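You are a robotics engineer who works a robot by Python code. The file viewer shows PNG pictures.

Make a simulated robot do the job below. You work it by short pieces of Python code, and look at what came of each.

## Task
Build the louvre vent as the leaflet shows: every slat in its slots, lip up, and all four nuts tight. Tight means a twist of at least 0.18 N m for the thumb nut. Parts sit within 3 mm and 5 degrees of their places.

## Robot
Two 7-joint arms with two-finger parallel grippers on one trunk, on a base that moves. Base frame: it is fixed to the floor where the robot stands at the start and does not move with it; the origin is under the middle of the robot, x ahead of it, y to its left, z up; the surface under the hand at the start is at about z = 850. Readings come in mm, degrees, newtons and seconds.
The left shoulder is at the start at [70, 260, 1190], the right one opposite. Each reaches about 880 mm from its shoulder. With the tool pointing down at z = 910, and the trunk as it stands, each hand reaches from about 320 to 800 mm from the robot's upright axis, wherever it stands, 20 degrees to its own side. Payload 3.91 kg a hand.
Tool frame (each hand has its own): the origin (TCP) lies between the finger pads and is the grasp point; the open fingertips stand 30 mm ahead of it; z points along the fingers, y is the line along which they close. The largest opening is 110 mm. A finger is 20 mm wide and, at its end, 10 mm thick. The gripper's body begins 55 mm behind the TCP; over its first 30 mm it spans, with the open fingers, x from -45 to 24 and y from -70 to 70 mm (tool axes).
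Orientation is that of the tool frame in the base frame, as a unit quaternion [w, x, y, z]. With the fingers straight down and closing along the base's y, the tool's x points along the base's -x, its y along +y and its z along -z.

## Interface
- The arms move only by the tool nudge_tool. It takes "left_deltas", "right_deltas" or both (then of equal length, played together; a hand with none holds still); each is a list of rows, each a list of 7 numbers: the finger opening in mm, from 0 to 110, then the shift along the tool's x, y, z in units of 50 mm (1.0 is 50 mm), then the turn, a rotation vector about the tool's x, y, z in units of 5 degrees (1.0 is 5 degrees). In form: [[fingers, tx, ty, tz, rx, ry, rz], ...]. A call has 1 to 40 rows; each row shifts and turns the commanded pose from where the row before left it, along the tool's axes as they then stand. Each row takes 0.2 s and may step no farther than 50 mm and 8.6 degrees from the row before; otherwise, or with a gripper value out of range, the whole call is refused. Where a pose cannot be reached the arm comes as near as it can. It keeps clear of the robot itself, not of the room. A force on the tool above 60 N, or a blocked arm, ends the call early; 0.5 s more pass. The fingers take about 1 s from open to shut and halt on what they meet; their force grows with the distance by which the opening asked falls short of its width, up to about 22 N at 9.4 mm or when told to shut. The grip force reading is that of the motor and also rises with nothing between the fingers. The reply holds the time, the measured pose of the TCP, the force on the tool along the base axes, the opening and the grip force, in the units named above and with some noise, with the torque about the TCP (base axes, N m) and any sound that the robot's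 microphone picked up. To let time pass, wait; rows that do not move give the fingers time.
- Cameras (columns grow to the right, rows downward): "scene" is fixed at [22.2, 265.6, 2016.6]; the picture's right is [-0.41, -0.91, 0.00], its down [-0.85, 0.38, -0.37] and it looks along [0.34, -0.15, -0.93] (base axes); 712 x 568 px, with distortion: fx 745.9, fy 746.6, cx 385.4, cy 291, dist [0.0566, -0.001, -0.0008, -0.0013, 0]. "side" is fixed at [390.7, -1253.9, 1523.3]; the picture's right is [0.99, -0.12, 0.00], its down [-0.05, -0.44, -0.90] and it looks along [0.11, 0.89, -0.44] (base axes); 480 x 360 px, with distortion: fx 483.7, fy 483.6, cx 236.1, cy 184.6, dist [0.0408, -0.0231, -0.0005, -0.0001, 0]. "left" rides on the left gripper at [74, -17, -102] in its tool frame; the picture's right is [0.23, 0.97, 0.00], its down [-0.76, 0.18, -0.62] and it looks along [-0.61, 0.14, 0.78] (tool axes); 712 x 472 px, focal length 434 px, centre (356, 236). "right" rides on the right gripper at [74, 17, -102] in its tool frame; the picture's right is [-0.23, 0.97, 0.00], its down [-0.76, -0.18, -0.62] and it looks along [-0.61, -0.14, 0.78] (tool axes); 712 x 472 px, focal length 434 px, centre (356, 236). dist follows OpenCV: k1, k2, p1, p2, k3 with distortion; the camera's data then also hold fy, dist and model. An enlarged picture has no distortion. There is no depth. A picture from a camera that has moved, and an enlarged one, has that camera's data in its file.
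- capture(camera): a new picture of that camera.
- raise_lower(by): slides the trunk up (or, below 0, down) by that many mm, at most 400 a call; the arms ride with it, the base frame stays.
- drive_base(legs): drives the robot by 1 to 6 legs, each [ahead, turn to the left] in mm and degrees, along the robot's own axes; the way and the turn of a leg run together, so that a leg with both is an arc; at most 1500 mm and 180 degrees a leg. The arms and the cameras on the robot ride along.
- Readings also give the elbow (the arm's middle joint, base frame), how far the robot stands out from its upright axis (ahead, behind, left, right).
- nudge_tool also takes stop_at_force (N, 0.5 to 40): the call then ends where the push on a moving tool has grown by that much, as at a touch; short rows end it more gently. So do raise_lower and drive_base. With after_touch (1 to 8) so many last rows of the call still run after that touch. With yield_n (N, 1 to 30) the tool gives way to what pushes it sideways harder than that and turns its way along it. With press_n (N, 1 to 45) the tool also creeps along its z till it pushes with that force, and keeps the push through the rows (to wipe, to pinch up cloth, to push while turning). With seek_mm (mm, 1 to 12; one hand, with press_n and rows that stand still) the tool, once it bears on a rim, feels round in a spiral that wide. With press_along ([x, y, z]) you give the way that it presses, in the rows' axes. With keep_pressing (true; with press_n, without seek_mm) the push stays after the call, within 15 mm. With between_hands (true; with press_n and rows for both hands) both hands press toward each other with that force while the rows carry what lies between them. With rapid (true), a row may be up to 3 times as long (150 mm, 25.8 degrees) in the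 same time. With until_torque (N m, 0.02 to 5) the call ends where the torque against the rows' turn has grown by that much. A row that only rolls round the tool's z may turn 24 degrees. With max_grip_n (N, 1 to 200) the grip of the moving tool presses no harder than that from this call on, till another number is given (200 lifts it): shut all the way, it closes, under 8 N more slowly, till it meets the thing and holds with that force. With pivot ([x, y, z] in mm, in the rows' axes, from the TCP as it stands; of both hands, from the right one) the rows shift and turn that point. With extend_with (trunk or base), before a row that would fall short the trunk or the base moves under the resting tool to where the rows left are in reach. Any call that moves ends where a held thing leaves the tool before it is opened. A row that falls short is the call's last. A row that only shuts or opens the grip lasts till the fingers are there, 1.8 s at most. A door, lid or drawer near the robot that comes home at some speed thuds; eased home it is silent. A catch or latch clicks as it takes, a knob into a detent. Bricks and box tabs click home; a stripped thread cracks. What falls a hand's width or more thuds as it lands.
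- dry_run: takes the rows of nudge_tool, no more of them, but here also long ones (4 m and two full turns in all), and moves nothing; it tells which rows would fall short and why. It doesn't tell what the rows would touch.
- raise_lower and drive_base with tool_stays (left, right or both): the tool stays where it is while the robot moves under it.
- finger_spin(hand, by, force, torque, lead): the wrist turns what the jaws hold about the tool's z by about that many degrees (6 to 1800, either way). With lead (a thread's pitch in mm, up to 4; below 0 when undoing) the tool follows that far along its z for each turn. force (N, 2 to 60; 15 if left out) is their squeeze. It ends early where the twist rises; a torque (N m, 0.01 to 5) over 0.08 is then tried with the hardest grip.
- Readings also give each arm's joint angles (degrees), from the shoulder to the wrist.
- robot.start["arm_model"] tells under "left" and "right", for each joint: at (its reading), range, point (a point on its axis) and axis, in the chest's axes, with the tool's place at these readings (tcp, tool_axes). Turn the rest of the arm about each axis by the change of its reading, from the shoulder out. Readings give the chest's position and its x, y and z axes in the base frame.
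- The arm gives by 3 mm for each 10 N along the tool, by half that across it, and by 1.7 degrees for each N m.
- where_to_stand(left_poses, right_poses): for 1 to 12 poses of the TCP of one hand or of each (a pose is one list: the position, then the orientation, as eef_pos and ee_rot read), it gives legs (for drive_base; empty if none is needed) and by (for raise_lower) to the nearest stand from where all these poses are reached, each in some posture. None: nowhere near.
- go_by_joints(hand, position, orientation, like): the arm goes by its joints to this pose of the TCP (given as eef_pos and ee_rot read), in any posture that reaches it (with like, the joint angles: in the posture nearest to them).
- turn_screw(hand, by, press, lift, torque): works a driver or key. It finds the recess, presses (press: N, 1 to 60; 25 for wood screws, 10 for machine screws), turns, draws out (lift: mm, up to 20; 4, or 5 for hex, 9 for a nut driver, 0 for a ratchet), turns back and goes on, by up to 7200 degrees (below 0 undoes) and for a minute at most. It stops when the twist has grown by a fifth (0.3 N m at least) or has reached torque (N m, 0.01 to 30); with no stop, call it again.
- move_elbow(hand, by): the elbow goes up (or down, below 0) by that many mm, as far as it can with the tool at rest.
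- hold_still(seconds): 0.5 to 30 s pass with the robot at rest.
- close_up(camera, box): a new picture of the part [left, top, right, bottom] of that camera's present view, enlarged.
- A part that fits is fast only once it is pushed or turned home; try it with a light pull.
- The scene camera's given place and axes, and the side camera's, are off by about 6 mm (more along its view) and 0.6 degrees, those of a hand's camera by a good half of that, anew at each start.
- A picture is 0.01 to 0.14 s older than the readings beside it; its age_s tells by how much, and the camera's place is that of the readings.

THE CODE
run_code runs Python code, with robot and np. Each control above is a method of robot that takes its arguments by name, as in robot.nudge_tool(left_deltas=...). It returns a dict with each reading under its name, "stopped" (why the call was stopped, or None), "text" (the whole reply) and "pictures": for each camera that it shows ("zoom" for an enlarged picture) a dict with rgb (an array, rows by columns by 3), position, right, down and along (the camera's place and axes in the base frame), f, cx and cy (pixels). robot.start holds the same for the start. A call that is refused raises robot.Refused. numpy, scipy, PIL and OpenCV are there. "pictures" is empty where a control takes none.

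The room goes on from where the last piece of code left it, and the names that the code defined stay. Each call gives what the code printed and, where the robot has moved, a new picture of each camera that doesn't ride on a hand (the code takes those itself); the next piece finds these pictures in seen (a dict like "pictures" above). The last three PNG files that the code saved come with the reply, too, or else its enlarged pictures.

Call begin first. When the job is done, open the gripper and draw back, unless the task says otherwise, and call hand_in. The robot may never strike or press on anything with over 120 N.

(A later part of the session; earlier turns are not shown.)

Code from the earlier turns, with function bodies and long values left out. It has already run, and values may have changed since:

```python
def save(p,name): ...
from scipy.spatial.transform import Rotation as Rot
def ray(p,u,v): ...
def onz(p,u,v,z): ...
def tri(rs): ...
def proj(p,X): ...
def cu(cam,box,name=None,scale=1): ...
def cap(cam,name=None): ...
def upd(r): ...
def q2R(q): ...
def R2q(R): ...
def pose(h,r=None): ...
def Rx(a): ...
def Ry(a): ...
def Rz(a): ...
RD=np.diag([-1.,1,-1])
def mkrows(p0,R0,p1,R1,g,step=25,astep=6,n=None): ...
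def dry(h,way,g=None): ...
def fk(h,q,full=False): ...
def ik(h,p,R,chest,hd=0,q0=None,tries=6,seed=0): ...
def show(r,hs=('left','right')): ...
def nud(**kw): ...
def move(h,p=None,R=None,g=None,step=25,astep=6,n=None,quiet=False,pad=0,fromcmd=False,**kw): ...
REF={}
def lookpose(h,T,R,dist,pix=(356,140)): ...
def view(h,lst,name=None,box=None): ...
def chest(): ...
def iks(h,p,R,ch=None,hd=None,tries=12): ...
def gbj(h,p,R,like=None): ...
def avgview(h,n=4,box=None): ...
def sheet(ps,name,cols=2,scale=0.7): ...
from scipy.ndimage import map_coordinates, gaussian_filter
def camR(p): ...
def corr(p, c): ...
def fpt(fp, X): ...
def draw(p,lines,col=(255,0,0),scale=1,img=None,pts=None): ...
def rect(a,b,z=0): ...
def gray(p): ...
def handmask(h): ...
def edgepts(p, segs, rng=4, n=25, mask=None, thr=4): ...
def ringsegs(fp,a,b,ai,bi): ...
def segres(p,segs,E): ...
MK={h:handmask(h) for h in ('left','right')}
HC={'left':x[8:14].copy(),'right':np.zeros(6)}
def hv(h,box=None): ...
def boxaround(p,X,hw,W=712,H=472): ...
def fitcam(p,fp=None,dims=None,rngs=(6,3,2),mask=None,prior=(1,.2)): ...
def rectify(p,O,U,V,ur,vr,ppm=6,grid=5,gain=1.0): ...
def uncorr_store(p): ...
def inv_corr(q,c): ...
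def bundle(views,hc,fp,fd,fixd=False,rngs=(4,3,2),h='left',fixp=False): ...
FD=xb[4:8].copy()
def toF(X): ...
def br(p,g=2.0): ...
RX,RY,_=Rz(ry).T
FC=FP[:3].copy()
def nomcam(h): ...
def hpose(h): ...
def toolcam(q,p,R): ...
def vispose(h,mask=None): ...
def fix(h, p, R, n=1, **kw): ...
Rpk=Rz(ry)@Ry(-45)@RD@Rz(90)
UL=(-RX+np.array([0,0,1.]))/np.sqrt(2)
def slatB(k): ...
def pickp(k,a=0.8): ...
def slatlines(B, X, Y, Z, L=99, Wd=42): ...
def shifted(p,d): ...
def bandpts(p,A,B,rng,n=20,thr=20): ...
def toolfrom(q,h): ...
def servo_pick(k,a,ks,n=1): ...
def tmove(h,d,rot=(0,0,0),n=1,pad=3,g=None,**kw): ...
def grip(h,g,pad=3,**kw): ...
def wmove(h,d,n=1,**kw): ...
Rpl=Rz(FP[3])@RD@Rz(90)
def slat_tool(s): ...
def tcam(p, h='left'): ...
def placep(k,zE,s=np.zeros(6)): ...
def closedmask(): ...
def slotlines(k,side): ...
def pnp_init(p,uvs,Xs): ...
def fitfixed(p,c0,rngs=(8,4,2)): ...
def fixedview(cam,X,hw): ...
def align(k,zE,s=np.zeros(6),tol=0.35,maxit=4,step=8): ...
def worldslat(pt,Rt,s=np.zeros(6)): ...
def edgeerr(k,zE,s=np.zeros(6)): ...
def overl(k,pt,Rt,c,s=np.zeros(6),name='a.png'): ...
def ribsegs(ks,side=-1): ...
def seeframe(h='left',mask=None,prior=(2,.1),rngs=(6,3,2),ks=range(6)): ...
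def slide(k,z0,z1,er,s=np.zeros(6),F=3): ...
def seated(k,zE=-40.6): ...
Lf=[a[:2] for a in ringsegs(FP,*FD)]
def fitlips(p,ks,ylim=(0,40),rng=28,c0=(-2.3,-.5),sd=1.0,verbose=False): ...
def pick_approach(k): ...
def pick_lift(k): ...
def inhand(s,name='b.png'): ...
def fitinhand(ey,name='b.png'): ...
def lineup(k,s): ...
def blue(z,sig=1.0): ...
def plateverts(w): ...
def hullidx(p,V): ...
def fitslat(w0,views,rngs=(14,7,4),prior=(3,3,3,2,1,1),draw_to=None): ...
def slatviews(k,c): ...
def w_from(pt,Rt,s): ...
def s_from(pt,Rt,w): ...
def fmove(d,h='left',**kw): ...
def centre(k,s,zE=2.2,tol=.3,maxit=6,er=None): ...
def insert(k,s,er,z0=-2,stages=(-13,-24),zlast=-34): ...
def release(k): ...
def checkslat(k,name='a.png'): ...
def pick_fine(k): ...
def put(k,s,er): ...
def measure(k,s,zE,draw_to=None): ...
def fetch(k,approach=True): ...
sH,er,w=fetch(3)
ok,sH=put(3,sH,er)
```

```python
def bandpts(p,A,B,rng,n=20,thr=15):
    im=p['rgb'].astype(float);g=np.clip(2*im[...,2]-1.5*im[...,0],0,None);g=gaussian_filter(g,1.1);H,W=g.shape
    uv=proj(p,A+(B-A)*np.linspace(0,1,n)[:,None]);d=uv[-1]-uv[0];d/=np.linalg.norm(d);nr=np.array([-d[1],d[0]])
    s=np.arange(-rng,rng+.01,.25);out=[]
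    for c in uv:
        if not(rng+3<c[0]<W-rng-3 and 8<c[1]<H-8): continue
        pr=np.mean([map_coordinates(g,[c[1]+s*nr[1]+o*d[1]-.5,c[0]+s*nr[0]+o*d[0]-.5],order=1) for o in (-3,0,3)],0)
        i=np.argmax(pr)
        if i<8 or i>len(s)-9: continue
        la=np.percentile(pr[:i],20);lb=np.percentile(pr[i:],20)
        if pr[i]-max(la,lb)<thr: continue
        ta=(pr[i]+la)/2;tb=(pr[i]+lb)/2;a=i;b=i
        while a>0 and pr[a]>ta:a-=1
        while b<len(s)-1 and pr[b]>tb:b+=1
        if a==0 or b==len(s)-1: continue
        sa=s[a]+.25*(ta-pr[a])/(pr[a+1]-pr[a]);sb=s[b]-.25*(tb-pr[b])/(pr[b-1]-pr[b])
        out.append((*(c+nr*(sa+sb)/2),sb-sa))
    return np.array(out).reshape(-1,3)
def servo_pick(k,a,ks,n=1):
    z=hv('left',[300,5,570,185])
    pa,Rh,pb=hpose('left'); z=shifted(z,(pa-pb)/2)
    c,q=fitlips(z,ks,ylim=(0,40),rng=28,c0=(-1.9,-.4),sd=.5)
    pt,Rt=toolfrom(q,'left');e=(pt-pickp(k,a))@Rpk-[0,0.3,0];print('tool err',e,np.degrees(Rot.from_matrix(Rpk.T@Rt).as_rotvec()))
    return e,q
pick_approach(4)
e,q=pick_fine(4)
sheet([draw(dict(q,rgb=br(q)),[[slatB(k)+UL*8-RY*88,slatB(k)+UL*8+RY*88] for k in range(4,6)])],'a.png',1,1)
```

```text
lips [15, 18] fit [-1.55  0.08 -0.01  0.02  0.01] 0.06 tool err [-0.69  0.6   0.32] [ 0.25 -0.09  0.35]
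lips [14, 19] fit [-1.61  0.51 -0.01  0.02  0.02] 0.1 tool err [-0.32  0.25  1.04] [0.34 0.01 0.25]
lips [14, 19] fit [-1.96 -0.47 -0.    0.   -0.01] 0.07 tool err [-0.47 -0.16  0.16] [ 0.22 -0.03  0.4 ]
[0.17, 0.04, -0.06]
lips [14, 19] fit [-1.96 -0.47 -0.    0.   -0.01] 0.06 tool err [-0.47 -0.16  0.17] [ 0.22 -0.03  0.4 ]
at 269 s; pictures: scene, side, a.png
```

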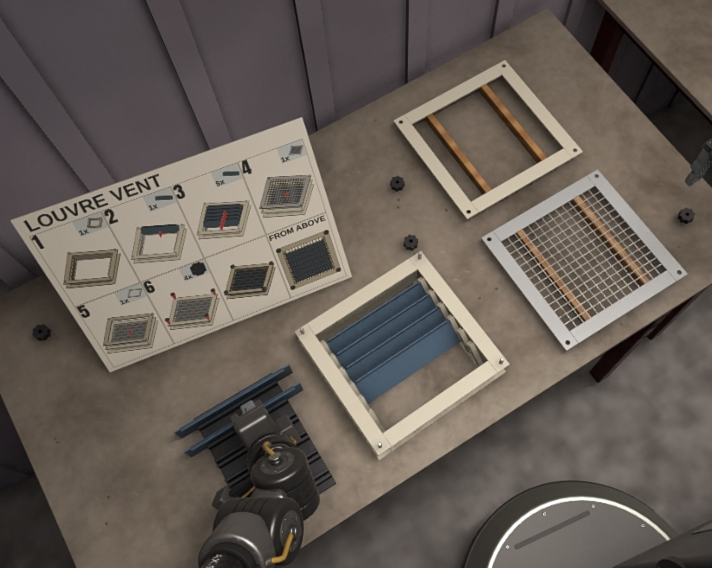

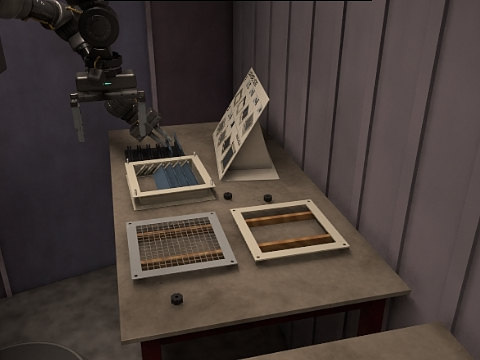

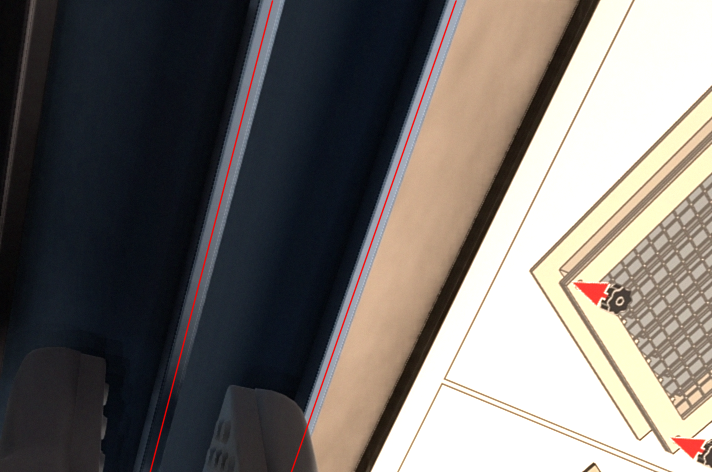

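```python
sH,er,w=fetch(4,False);print(sH)
```

```text
lips [14, 19] fit [-1.96 -0.47 -0.    0.   -0.01] 0.07 tool err [-0.47 -0.16  0.17] [ 0.22 -0.03  0.4 ]
grip left 6.9 0.0 [-0.1, -0.2, 0.07] [0.04, -0.01, -0.05] None {}
grip left 1.8 22.0 [0.02, 0.03, 0.11] [-0.05, -0.01, 0.0] None {}
[0.0, 0.4, -0.76] 1.8
in hand [ 1.51 -0.09 -0.02  0.62  0.05 -0.03] [array([19, 20,  0]), array([ 0,  0, 19])] 0.19
edge err [23.17 -1.77 25.62] ang [-0.07 -0.25 -0.14] fit [-0.5  -1.54 -0.35] 0.1 (119, 20)
slat [-11.44  -0.37   9.33   0.13  -0.76  -0.22] [[12, 5], [1, 0, 40], [39, 11, 40]] 0.24
   err [ 7.56 -0.52  7.13] hand-only [ 7.53 -0.37  6.6 ] [ 0.06 -0.61 -0.15]
[-0.06 -0.78  1.03 -0.63  0.12  0.04]
at 280 s; pictures: scene, side, b.png, a.png
```

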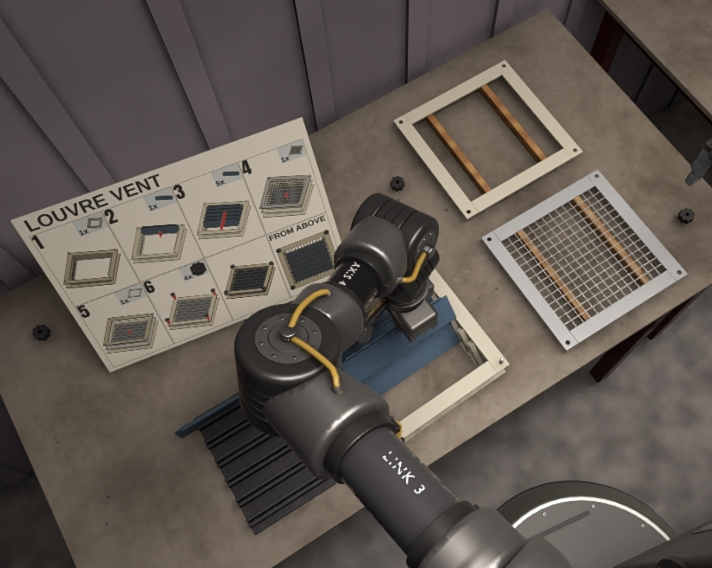

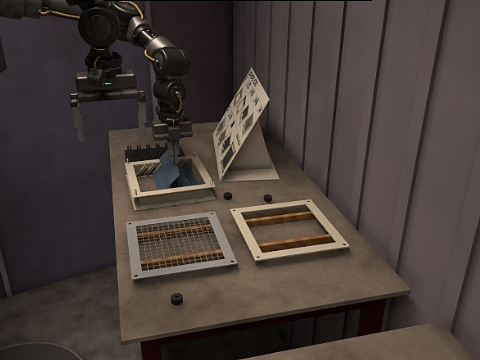

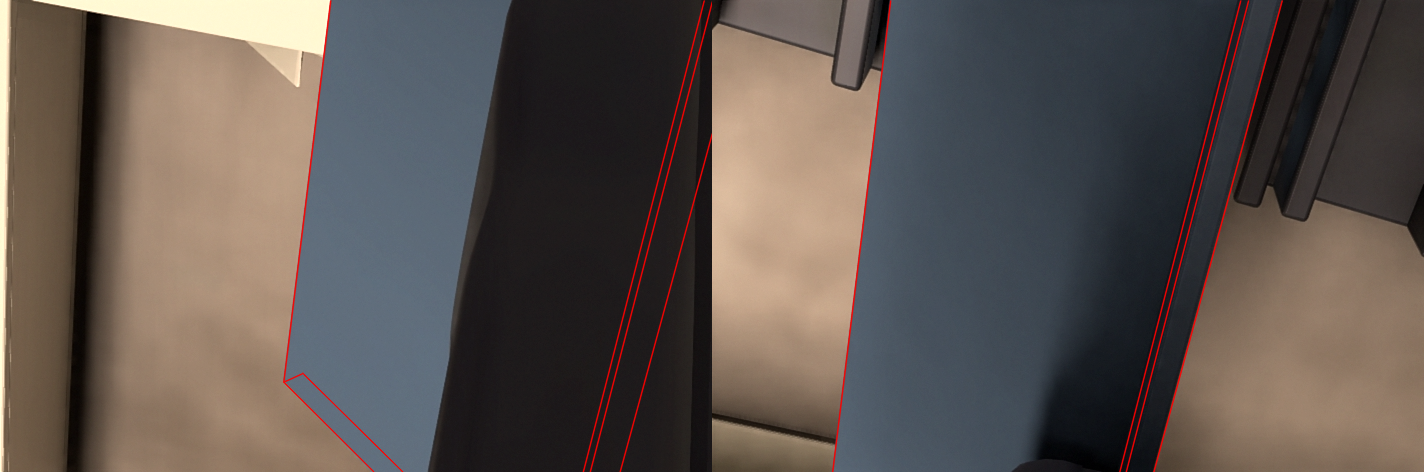

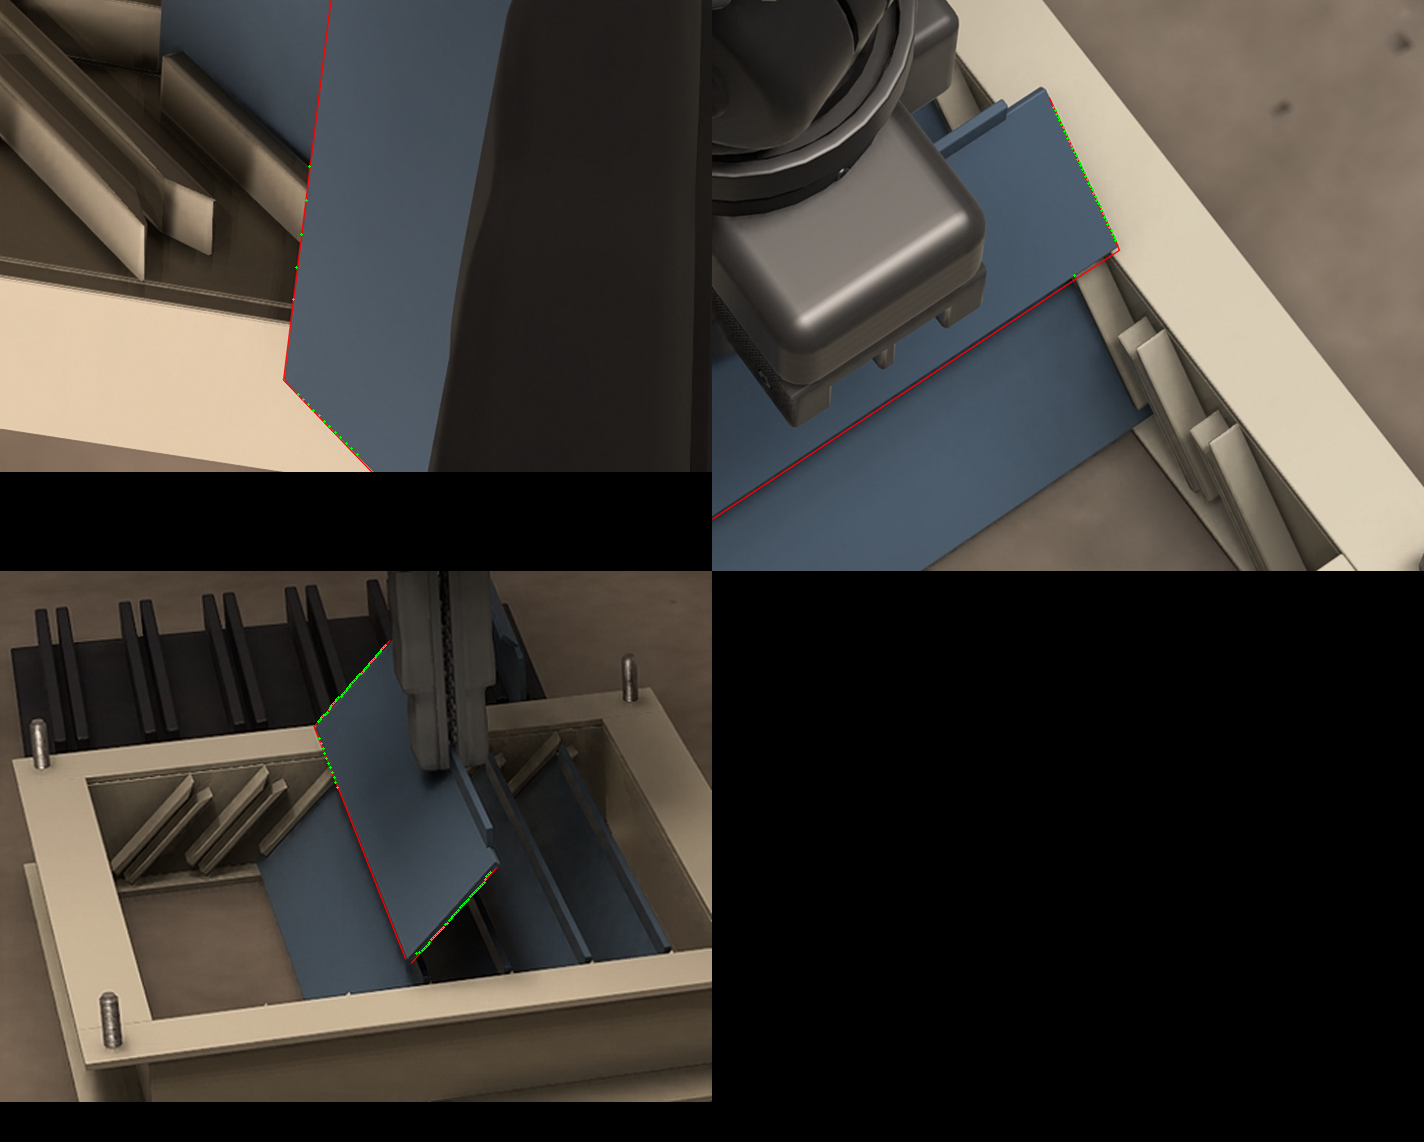

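```python
ok,sH=put(4,sH,er);print(ok)
if ok: release(4)
checkslat(4)
if ok:
    pick_approach(5)
    e,q=pick_fine(5)
    sheet([draw(dict(q,rgb=br(q)),[[slatB(5)+UL*8-RY*88,slatB(5)+UL*8+RY*88]])],'c.png',1,1)
```

```text
slat [-16.93   0.52   2.4   -0.03  -0.8   -0.12] [[13, 4], [1, 0, 40], [35, 10, 40]] 0.14
   err [2.07 0.37 0.2 ] hand-only [2.28 0.36 0.46] [ 0.1  -0.79 -0.24]
slat [-19.11   0.71   0.83  -0.06  -1.01  -0.12] [[13, 4], [1, 0, 40], [39, 10, 40]] 0.29
   err [-0.11  0.56 -1.37] hand-only [ 0.15  0.63 -0.94] [ 0.12 -0.72 -0.23]
slat [-19.38  -0.2    2.57  -0.03  -1.    -0.12] [[13, 5], [1, 0, 40], [34, 11, 40]] 0.22
   err [-0.38 -0.35  0.37] hand-only [-0.16 -0.26  0.72] [ 0.13 -0.77 -0.23]
slat [-18.6    0.64   2.21  -0.03  -0.71  -0.09] [[12, 4], [1, 0, 40], [40, 11, 40]] 0.19
   err [0.4  0.49 0.01] hand-only [0.63 0.5  0.24] [ 0.13 -0.76 -0.24]
slat [-18.9   -0.15   2.89  -0.02  -0.67  -0.12] [[13, 5], [1, 0, 40], [40, 11, 40]] 0.15
   err [ 0.1  -0.3   0.69] hand-only [ 0.34 -0.29  0.96] [ 0.14 -0.77 -0.24]
slat [-19.57   0.36   2.35  -0.01  -0.74  -0.12] [[13, 5], [1, 0, 40], [35, 11, 40]] 0.17
   err [-0.57  0.21  0.15] hand-only [-0.32  0.3   0.46] [ 0.11 -0.75 -0.25]
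[0.43, 0.31, -0.64] [0.0, -0.02, 0.0]
slat [-22.43   0.94  -2.49  -0.13  -1.21  -0.12] [[13, 4], [1, 0, 40], [38, 10, 40]] 0.38
   err [ 0.77  0.79 -0.49] hand-only [0.96 0.85 0.07] [ 0.14 -0.75 -0.21]
  F [0.66, -0.07, -1.48] [-0.03, -0.04, 0.0] 1.8
edge err [-0.91 -0.46  0.25] ang [ 0.04 -0.14 -0.15] fit [-0.89 -1.31 -0.36] 0.13 (114, 16)
  F [-0.12, -0.21, -1.01] [-0.01, -0.03, 0.0] 1.8
edge err [-0.07 -0.43  0.77] ang [ 0.09 -0.05 -0.18] fit [ 0.42 -0.64  1.14] 0.16 (86, 16)
  F [-0.21, 0.04, -0.6] [0.02, -0.02, 0.01] [-23.8  -13.95  31.57] [-22.56 -14.1   31.11]
True
grip left 5.5 0.1 [0.04, -0.24, -0.19] [0.04, -0.02, 0.01] None {}
grip left 10.3 0.0 [-0.29, -0.04, 0.08] [-0.01, 0.01, 0.03] None {}
grip left 14.2 0.0 [0.23, 0.02, -0.08] [-0.02, 0.0, -0.01] None {}
grip left 17.5 0.0 [-0.18, 0.15, -0.07] [0.01, 0.0, 0.03] None {}
lips [17] fit [-1.79 -0.27 -0.    0.01 -0.  ] 0.1 tool err [-0.65  1.39 -1.94] [-0.03 -0.03 -0.06]
lips [19] fit [-1.83 -0.31 -0.    0.01 -0.01] 0.16 tool err [ 1.07 -0.49  0.13] [-0.02  0.09 -0.11]
lips [20] fit [-1.9  -0.39 -0.    0.01 -0.01] 0.15 tool err [ 1.58 -0.57  0.35] [-0.11  0.07 -0.15]
[0.19, 0.35, -0.16]
lips [20] fit [-1.89 -0.39 -0.    0.01 -0.01] 0.14 tool err [ 1.58 -0.57  0.35] [-0.11  0.07 -0.15]
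at 306 s; pictures: scene, side, b.png, a.png, c.png
```

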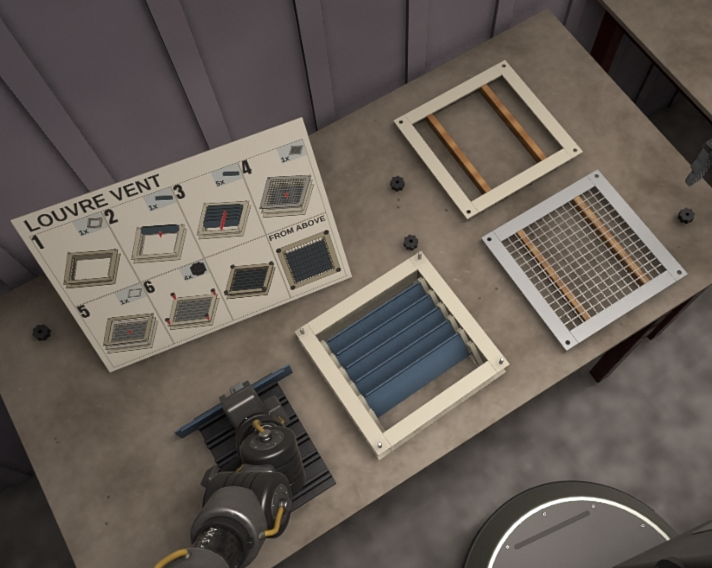

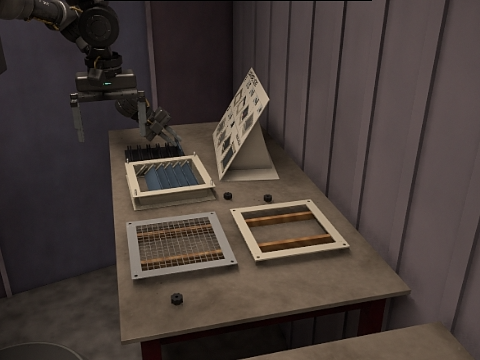

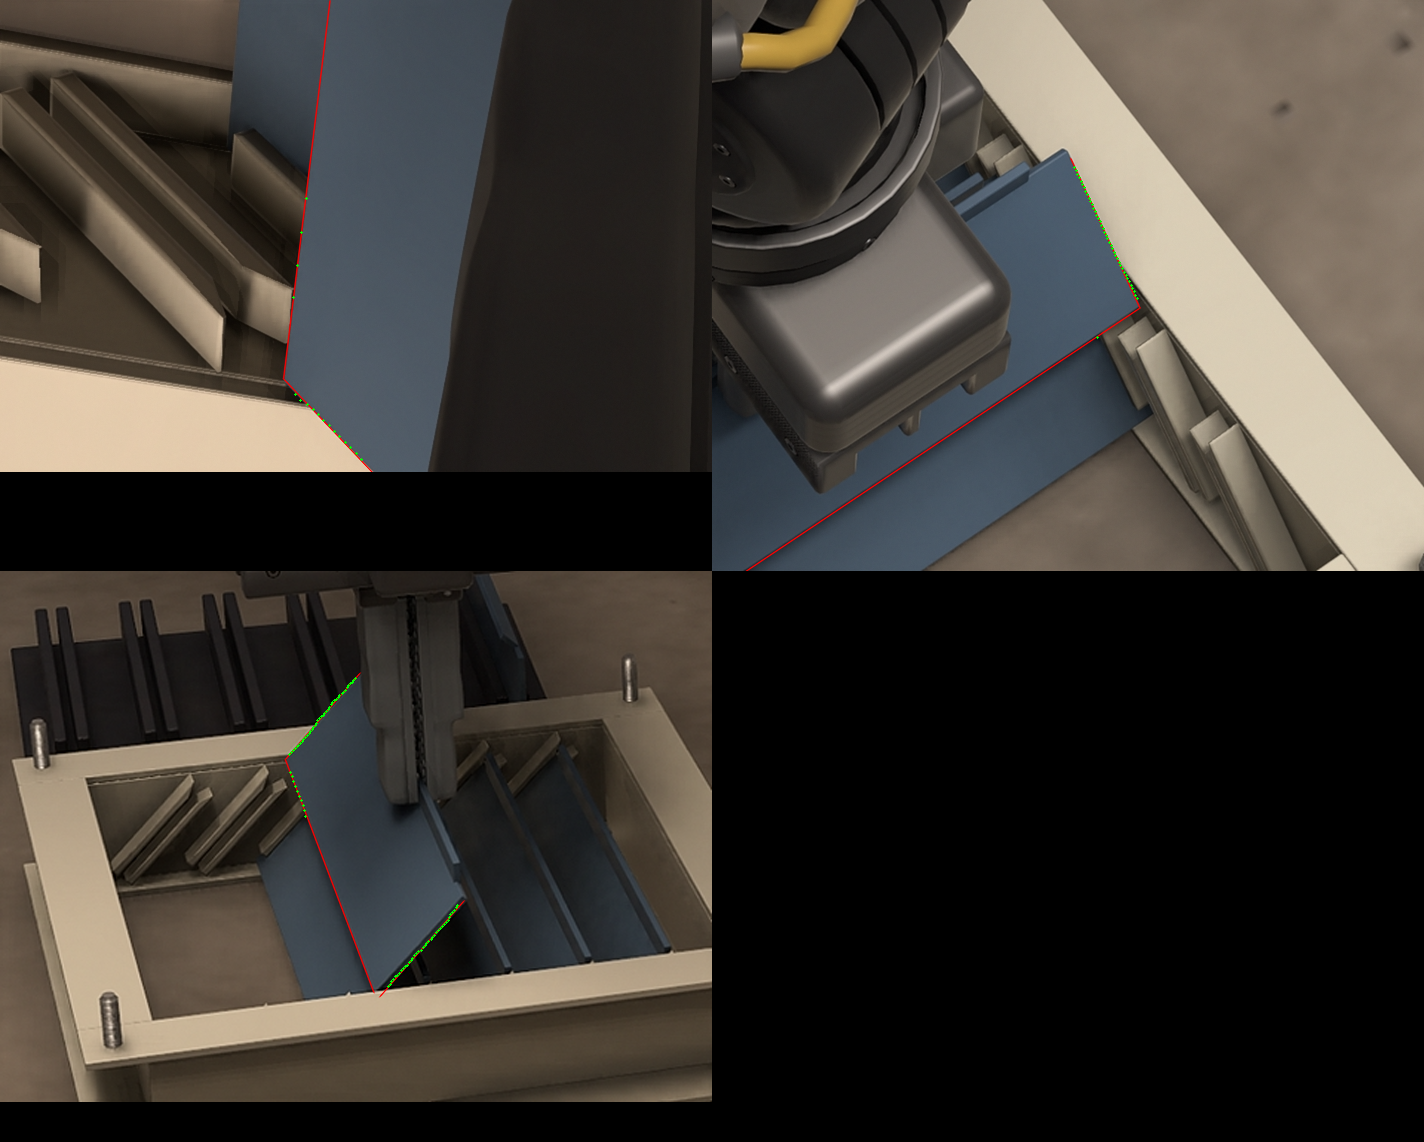

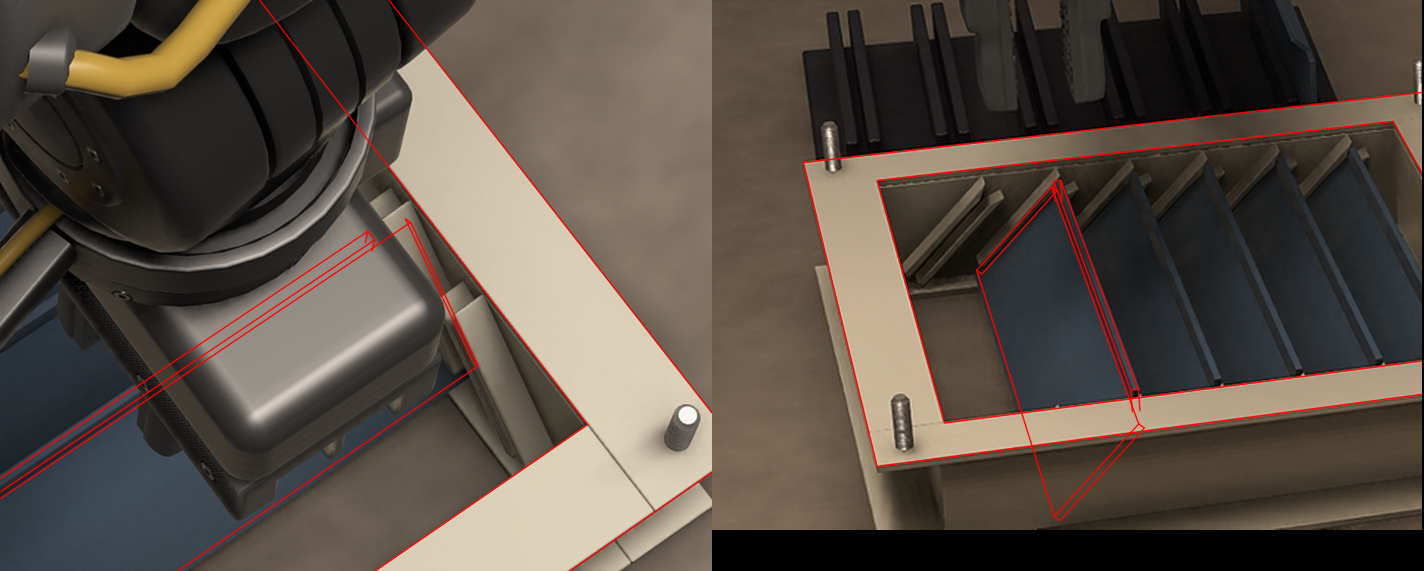

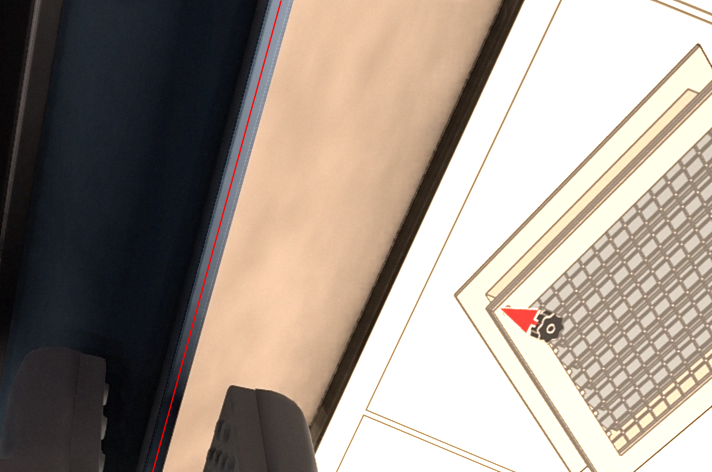

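```python
sH,er,w=fetch(5,False);print(sH)
assert abs(w[3])<.6 and np.abs(sH[:3]).max()<4
ok,sH=put(5,sH,er);print(ok)
if ok: release(5)
checkslat(5)
```

```text
lips [19] fit [-1.89 -0.39 -0.    0.01 -0.01] 0.12 tool err [ 1.58 -0.58  0.35] [-0.11  0.07 -0.15]
grip left 7.1 0.0 [-0.12, 0.29, 0.27] [0.01, 0.01, -0.01] None {}
grip left 1.6 21.6 [-0.13, 0.17, 0.5] [0.01, 0.01, -0.03] None {}
[0.0, -0.13, -0.94] 1.6
in hand [ 1.44 -0.03  0.    0.57 -0.07  1.16] [array([11,  5,  0]), array([ 0,  0, 12])] 0.98
edge err [26.47  3.89 24.82] ang [-0.17 -0.1  -0.16] fit [ 0.51 -1.03  0.41] 0.13 (131, 16)
slat [-38.85  -3.28  10.46  -0.26  -0.94  -0.07] [[9, 6], [2, 0, 40], [37, 11, 39]] 0.19
   err [ 7.15 -3.43  8.26] hand-only [ 7.19 -1.25  7.21] [-0.21 -0.53 -1.36]
[-1.4  -0.91  0.4  -0.94 -0.12 -0.12]
slat [-46.44   0.04   2.42  -0.3   -1.36  -0.09] [[9, 5], [1, 0, 40], [33, 11, 38]] 0.22
   err [-0.44 -0.11  0.22] hand-only [-0.4   0.1   0.61] [-0.21 -0.91 -0.09]
[-0.2, -0.02, -0.81] [-0.03, -0.01, 0.01]
slat [-49.76  -0.1   -2.03  -0.42  -1.72  -0.08] [[10, 5], [1, 0, 40], [38, 11, 38]] 0.25
   err [ 0.44 -0.25 -0.03] hand-only [0.47 0.04 0.66] [-0.21 -0.87 -0.1 ]
  F [-0.11, -0.01, -0.62] [-0.01, -0.01, -0.01] 1.6
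edge err [1.66 0.09 0.94] ang [-0.04  0.04 -0.21] fit [ 1.03 -0.31 -0.63] 0.13 (105, 16)
  F [0.61, -0.14, -1.09] [0.07, -0.01, 0.05] 1.6
edge err [-0.06 -0.87  0.41] ang [ 0.09  0.04 -0.16] fit [ 0.12 -0.51  0.73] 0.14 (78, 11)
  F [0.69, 0.47, -1.48] [0.01, -0.1, 0.05] [-51.16 -11.94  31.47] [-49.75 -12.34  30.78]
True
grip left 5.1 0.0 [0.22, -0.2, -0.57] [0.01, 0.02, 0.01] None {}
grip left 9.2 0.0 [0.34, 0.22, 0.01] [0.01, 0.0, -0.01] None {}
grip left 13.9 0.0 [0.1, 0.1, 0.1] [0.04, 0.02, -0.03] None {}
grip left 17.0 0.1 [-0.28, 0.02, -0.32] [-0.02, 0.02, 0.0] None {}
at 331 s; pictures: scene, side, b.png, a.png
```

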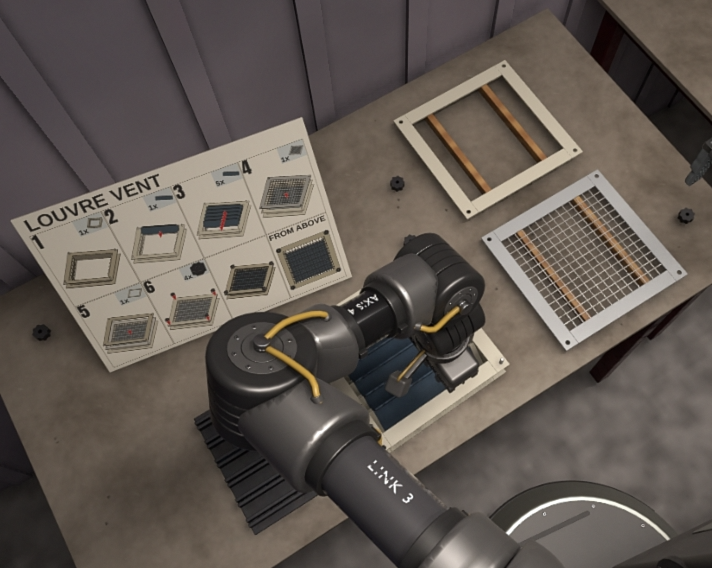

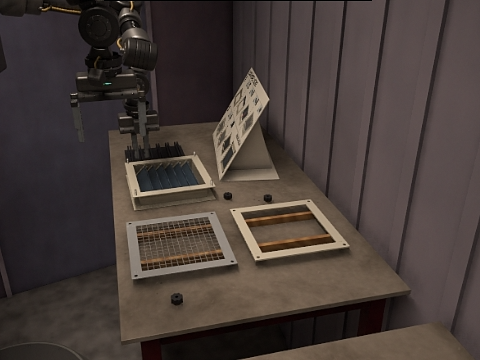

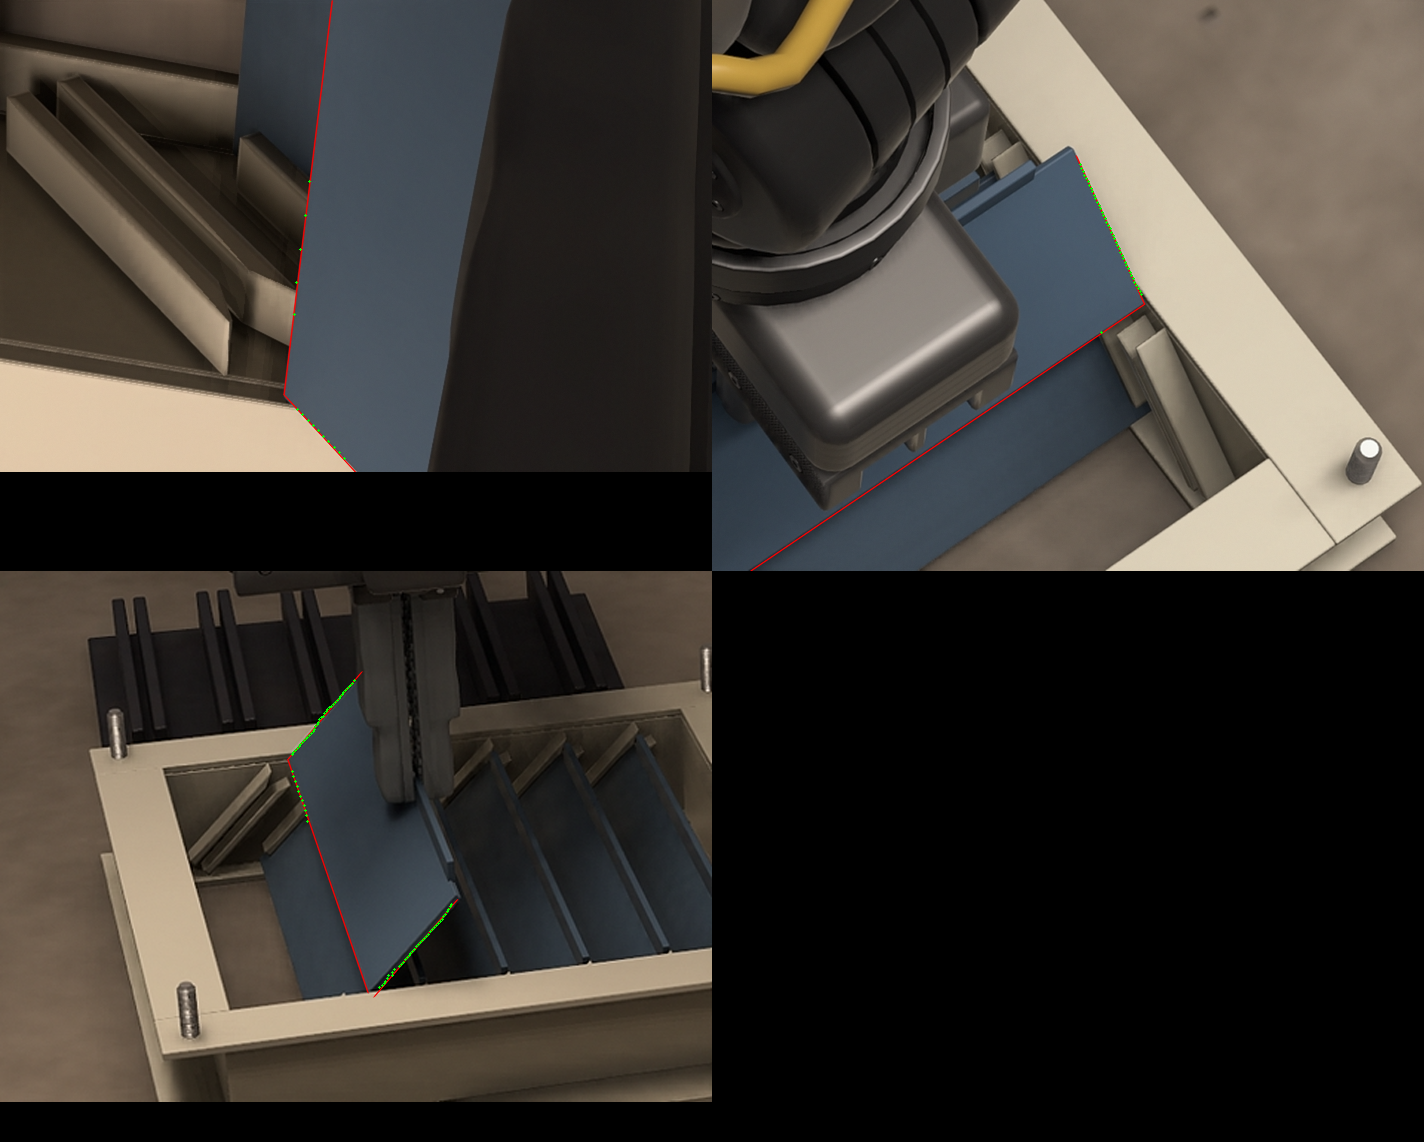

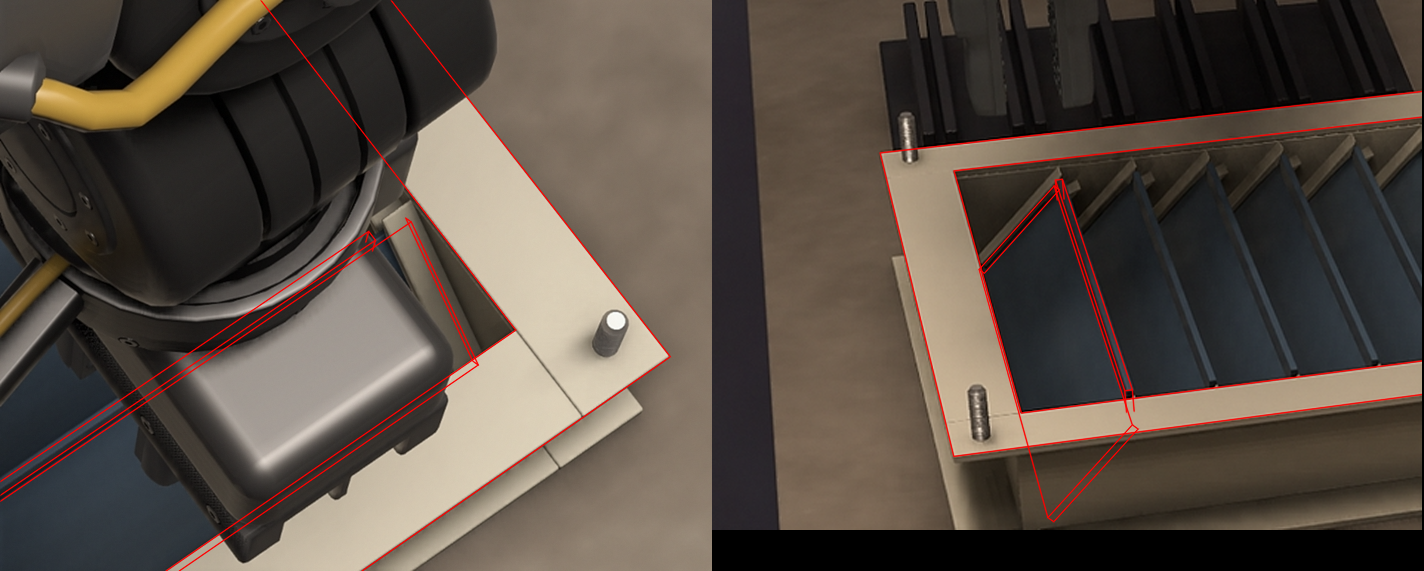

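```python
R=Rz(-80)@Ry(5)@RD; p=lookpose('left',FC,R,360,(345,150))
move('left',p,R,g=110,step=40,astep=8,pad=3,quiet=True)
f=hv('left');c,e,n=fitcam(f,mask=MK['left']);print(c,e,n)
z=corr(hv('left',[170,0,560,280]),c)
L=sum([seated(k)[-2:] for k in range(6)],[])
move('left',[260,380,1100],Rz(-80)@RD,step=40,quiet=True)
zs=corr(cu('scene',[285,240,520,470]),HC['scene'])
sheet([draw(z,L),draw(zs,Lf)],'a.png',2,1)
sm=corr(REF['mesh'],HC['scene']);sd=corr(REF['smesh'],HC['side'])
sheet([sm,sd],'b.png',2,1)
```

```text
[0.17 0.41 0.72 0.05 0.05 0.04] 0.057300659371782414 254
at 334 s; pictures: scene, side, a.png, b.png
```

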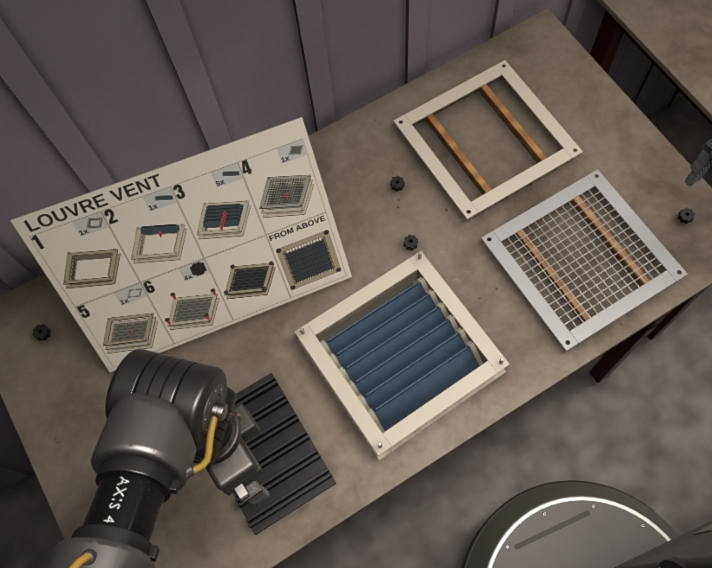

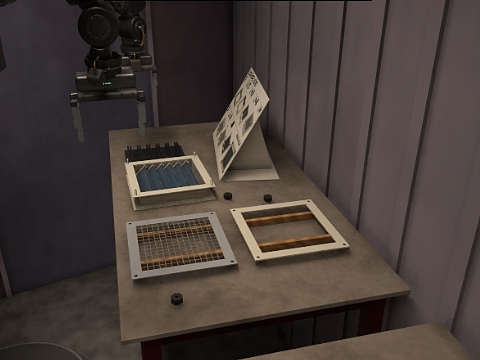

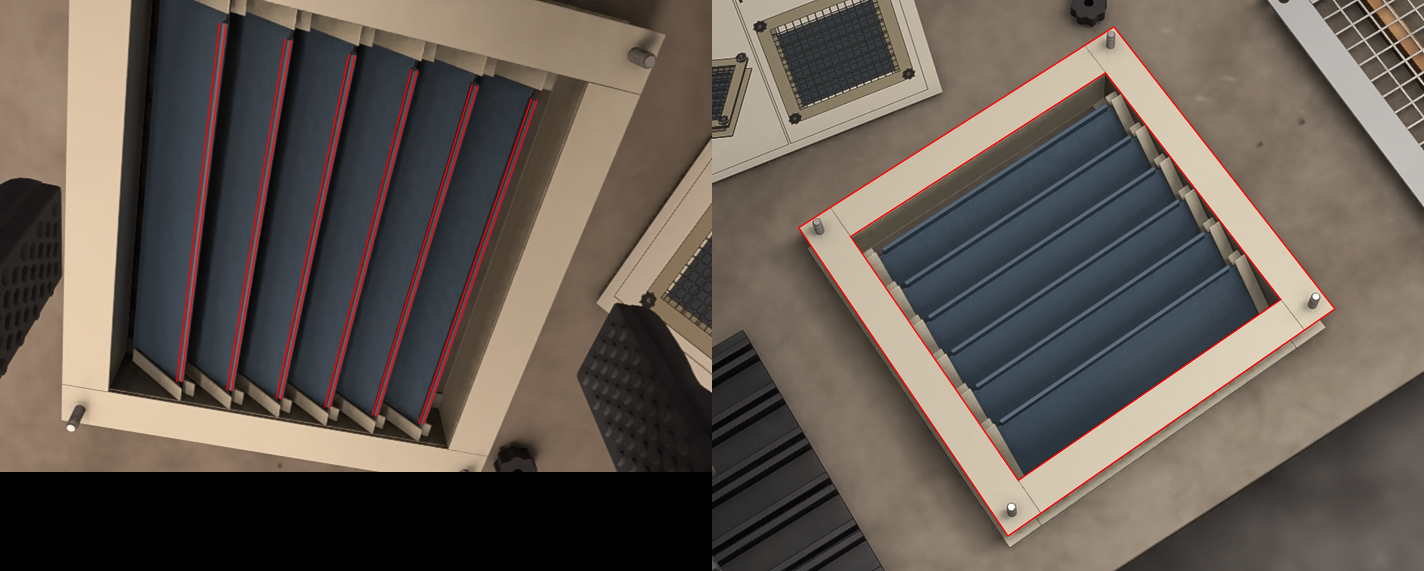

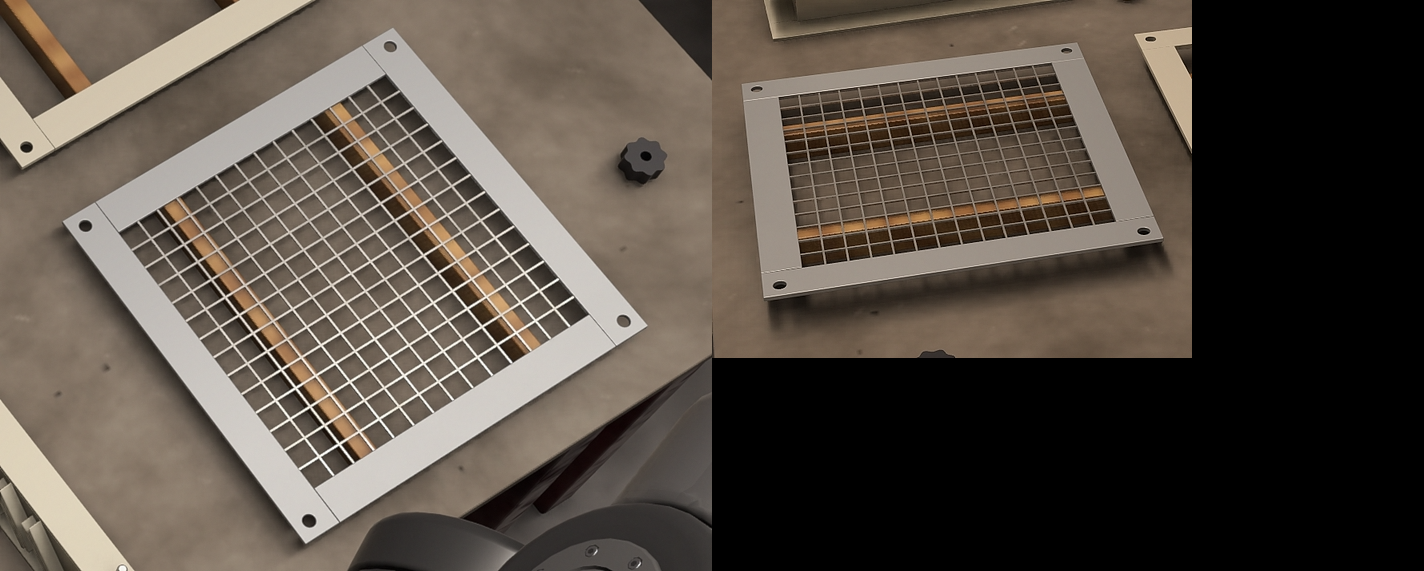

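```python
mc={}
for k,a,b in (('FL',(64,221),(368,43)),('FR',(395,28),(451,240)),('NR',(647,325),(52,297)),('NL',(304,544),(30,83))):
    X,e=tri([ray(sm,*a),ray(sd,*b)]);mc[k]=X;print(k,X,e)
MCn=np.mean(list(mc.values()),0);d=mc['FL']+mc['FR']-mc['NL']-mc['NR'];MP=np.r_[MCn,np.degrees(np.arctan2(d[1],d[0]))];print(MP,np.linalg.norm(d)/2,np.linalg.norm(mc['FL']+mc['NL']-mc['FR']-mc['NR'])/2)
VM=[]
for yw,tl,d in ((98,5,400),(50,15,390),(140,10,400),(188,15,390),(235,15,390),(275,10,380),(188,-5,300),(98,-15,300)):
    R=Rz(yw)@Ry(tl)@RD; p=lookpose('right',MCn,R,d,(365,155))
    r=move('right',p,R,step=40,astep=8,pad=3,quiet=True)
    print(pose('right')[0]-p,np.round(r['right_joint angles']))
    VM.append(cap('right'))
sg=ringsegs(MP,119,124,95,100)
sheet([draw(corr(p,HC['right']),[s[:2] for s in sg]) for p in VM],'a.png',3,.6)
```

```text
FL [ 478.96 -103.14  871.54] [0.88, 0.88]
FR [ 509.19 -349.06  871.37] [0.09, 0.09]
NR [ 274.24 -377.98  872.27] [0.39, 0.39]
NL [ 242.38 -131.67  872.07] [0.13, 0.13]
[ 376.19 -240.46  871.81    6.95] 237.51488854164913 248.06715636921706
[1.03 0.51 3.99] [ 105.   21. -121.   96.  -68.    9.   64.]
[ 1.44  2.46 -2.24] [ 104.    7. -122.   89.  -74.   21.  117.]
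[-0.89 -0.06  0.4 ] [ 107.   14. -126.   91.  -62.    7.   24.]
[-0.36 -0.41 -2.74] [ 106.   15. -125.   95.  -53.   -1.  -19.]
[ 0.42 -1.71  1.96] [ 106.   16. -126.   93.  -44.    8.  -66.]
[ 1.5  -0.55 -0.31] [ 106.    7. -128.   87.  -45.   20. -103.]
[-1.99  2.05  1.1 ] [  88.   -1. -125.   47.  -65.   25.  -46.]
[-0.03 -1.38  0.47] [ 76.  34. -94.  81. -68.   2.  36.]
at 354 s; pictures: scene, side, a.png
```

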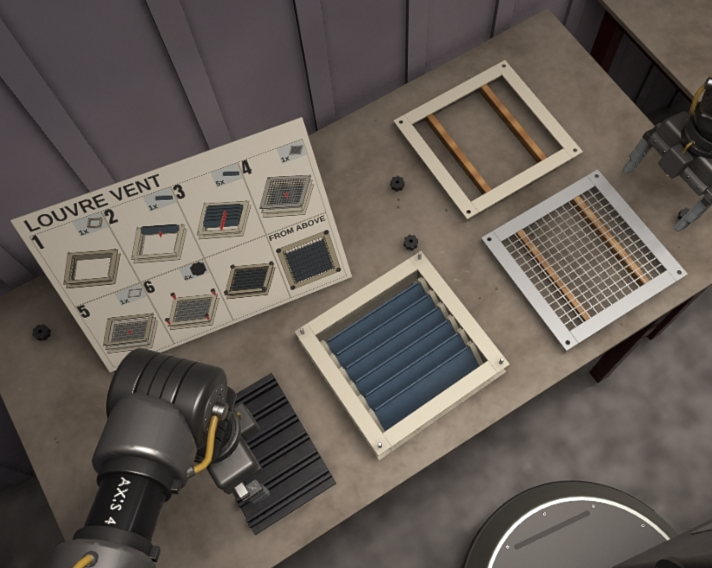

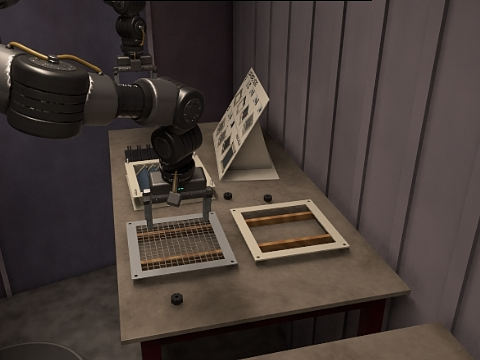

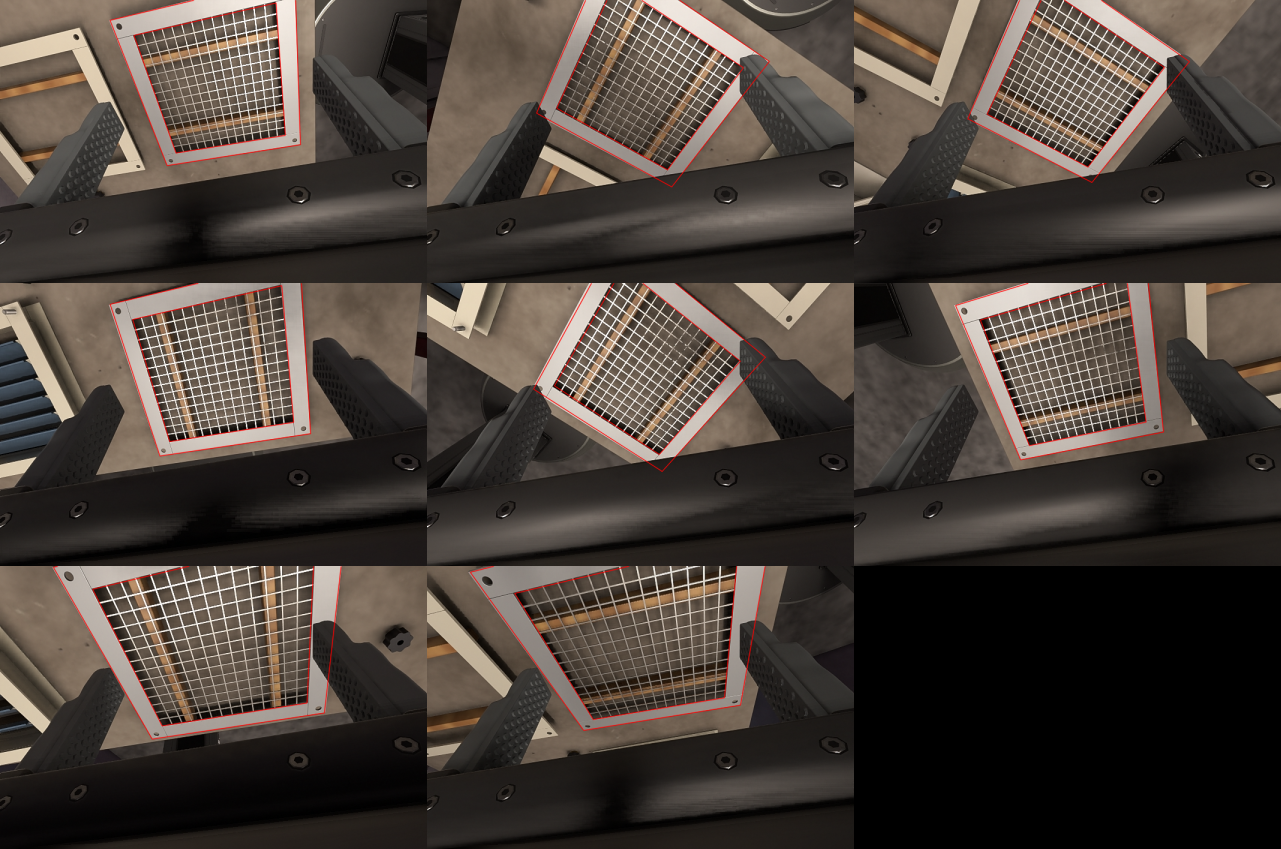

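```python
xm=bundle(VM,HC['right'],MP,FD,True,rngs=(5,3,2),h='right')
HC['right']=xm[8:14].copy();MP=xm[:4].copy()
f=hv('right')
zs=[hv('right',boxaround(f,fpt(MP,X),60)) for X in ([95,-60,0],[0,100,0],[108,-112,0],[-95,20,0])]
sheet([br(z,1.3) for z in zs],'a.png',2,1)
```

```text
[ 376.2  -240.71  872.96    7.26  119.1   124.08   95.17  100.24    1.88
    3.8     3.22    0.26    0.15    0.04] 0.10828276909920476 [183, 155, 164, 183, 157, 175, 129, 140]
[[ 0.06  0.7  -0.55  0.06 -0.09  0.03]
 [ 0.08 -0.33 -0.64  0.09  0.03  0.01]
 [-0.07  0.08  0.5   0.03 -0.01  0.03]
 [ 0.26  0.06 -0.82  0.04  0.02 -0.02]
 [ 0.52 -0.37  1.1   0.03  0.12  0.01]
 [ 0.25  0.64 -0.25 -0.03  0.01 -0.04]
 [-0.65  0.06  0.46 -0.03  0.01 -0.02]
 [-0.28 -0.44  0.61 -0.11 -0.05  0.02]]
at 354 s; pictures: a.png
```

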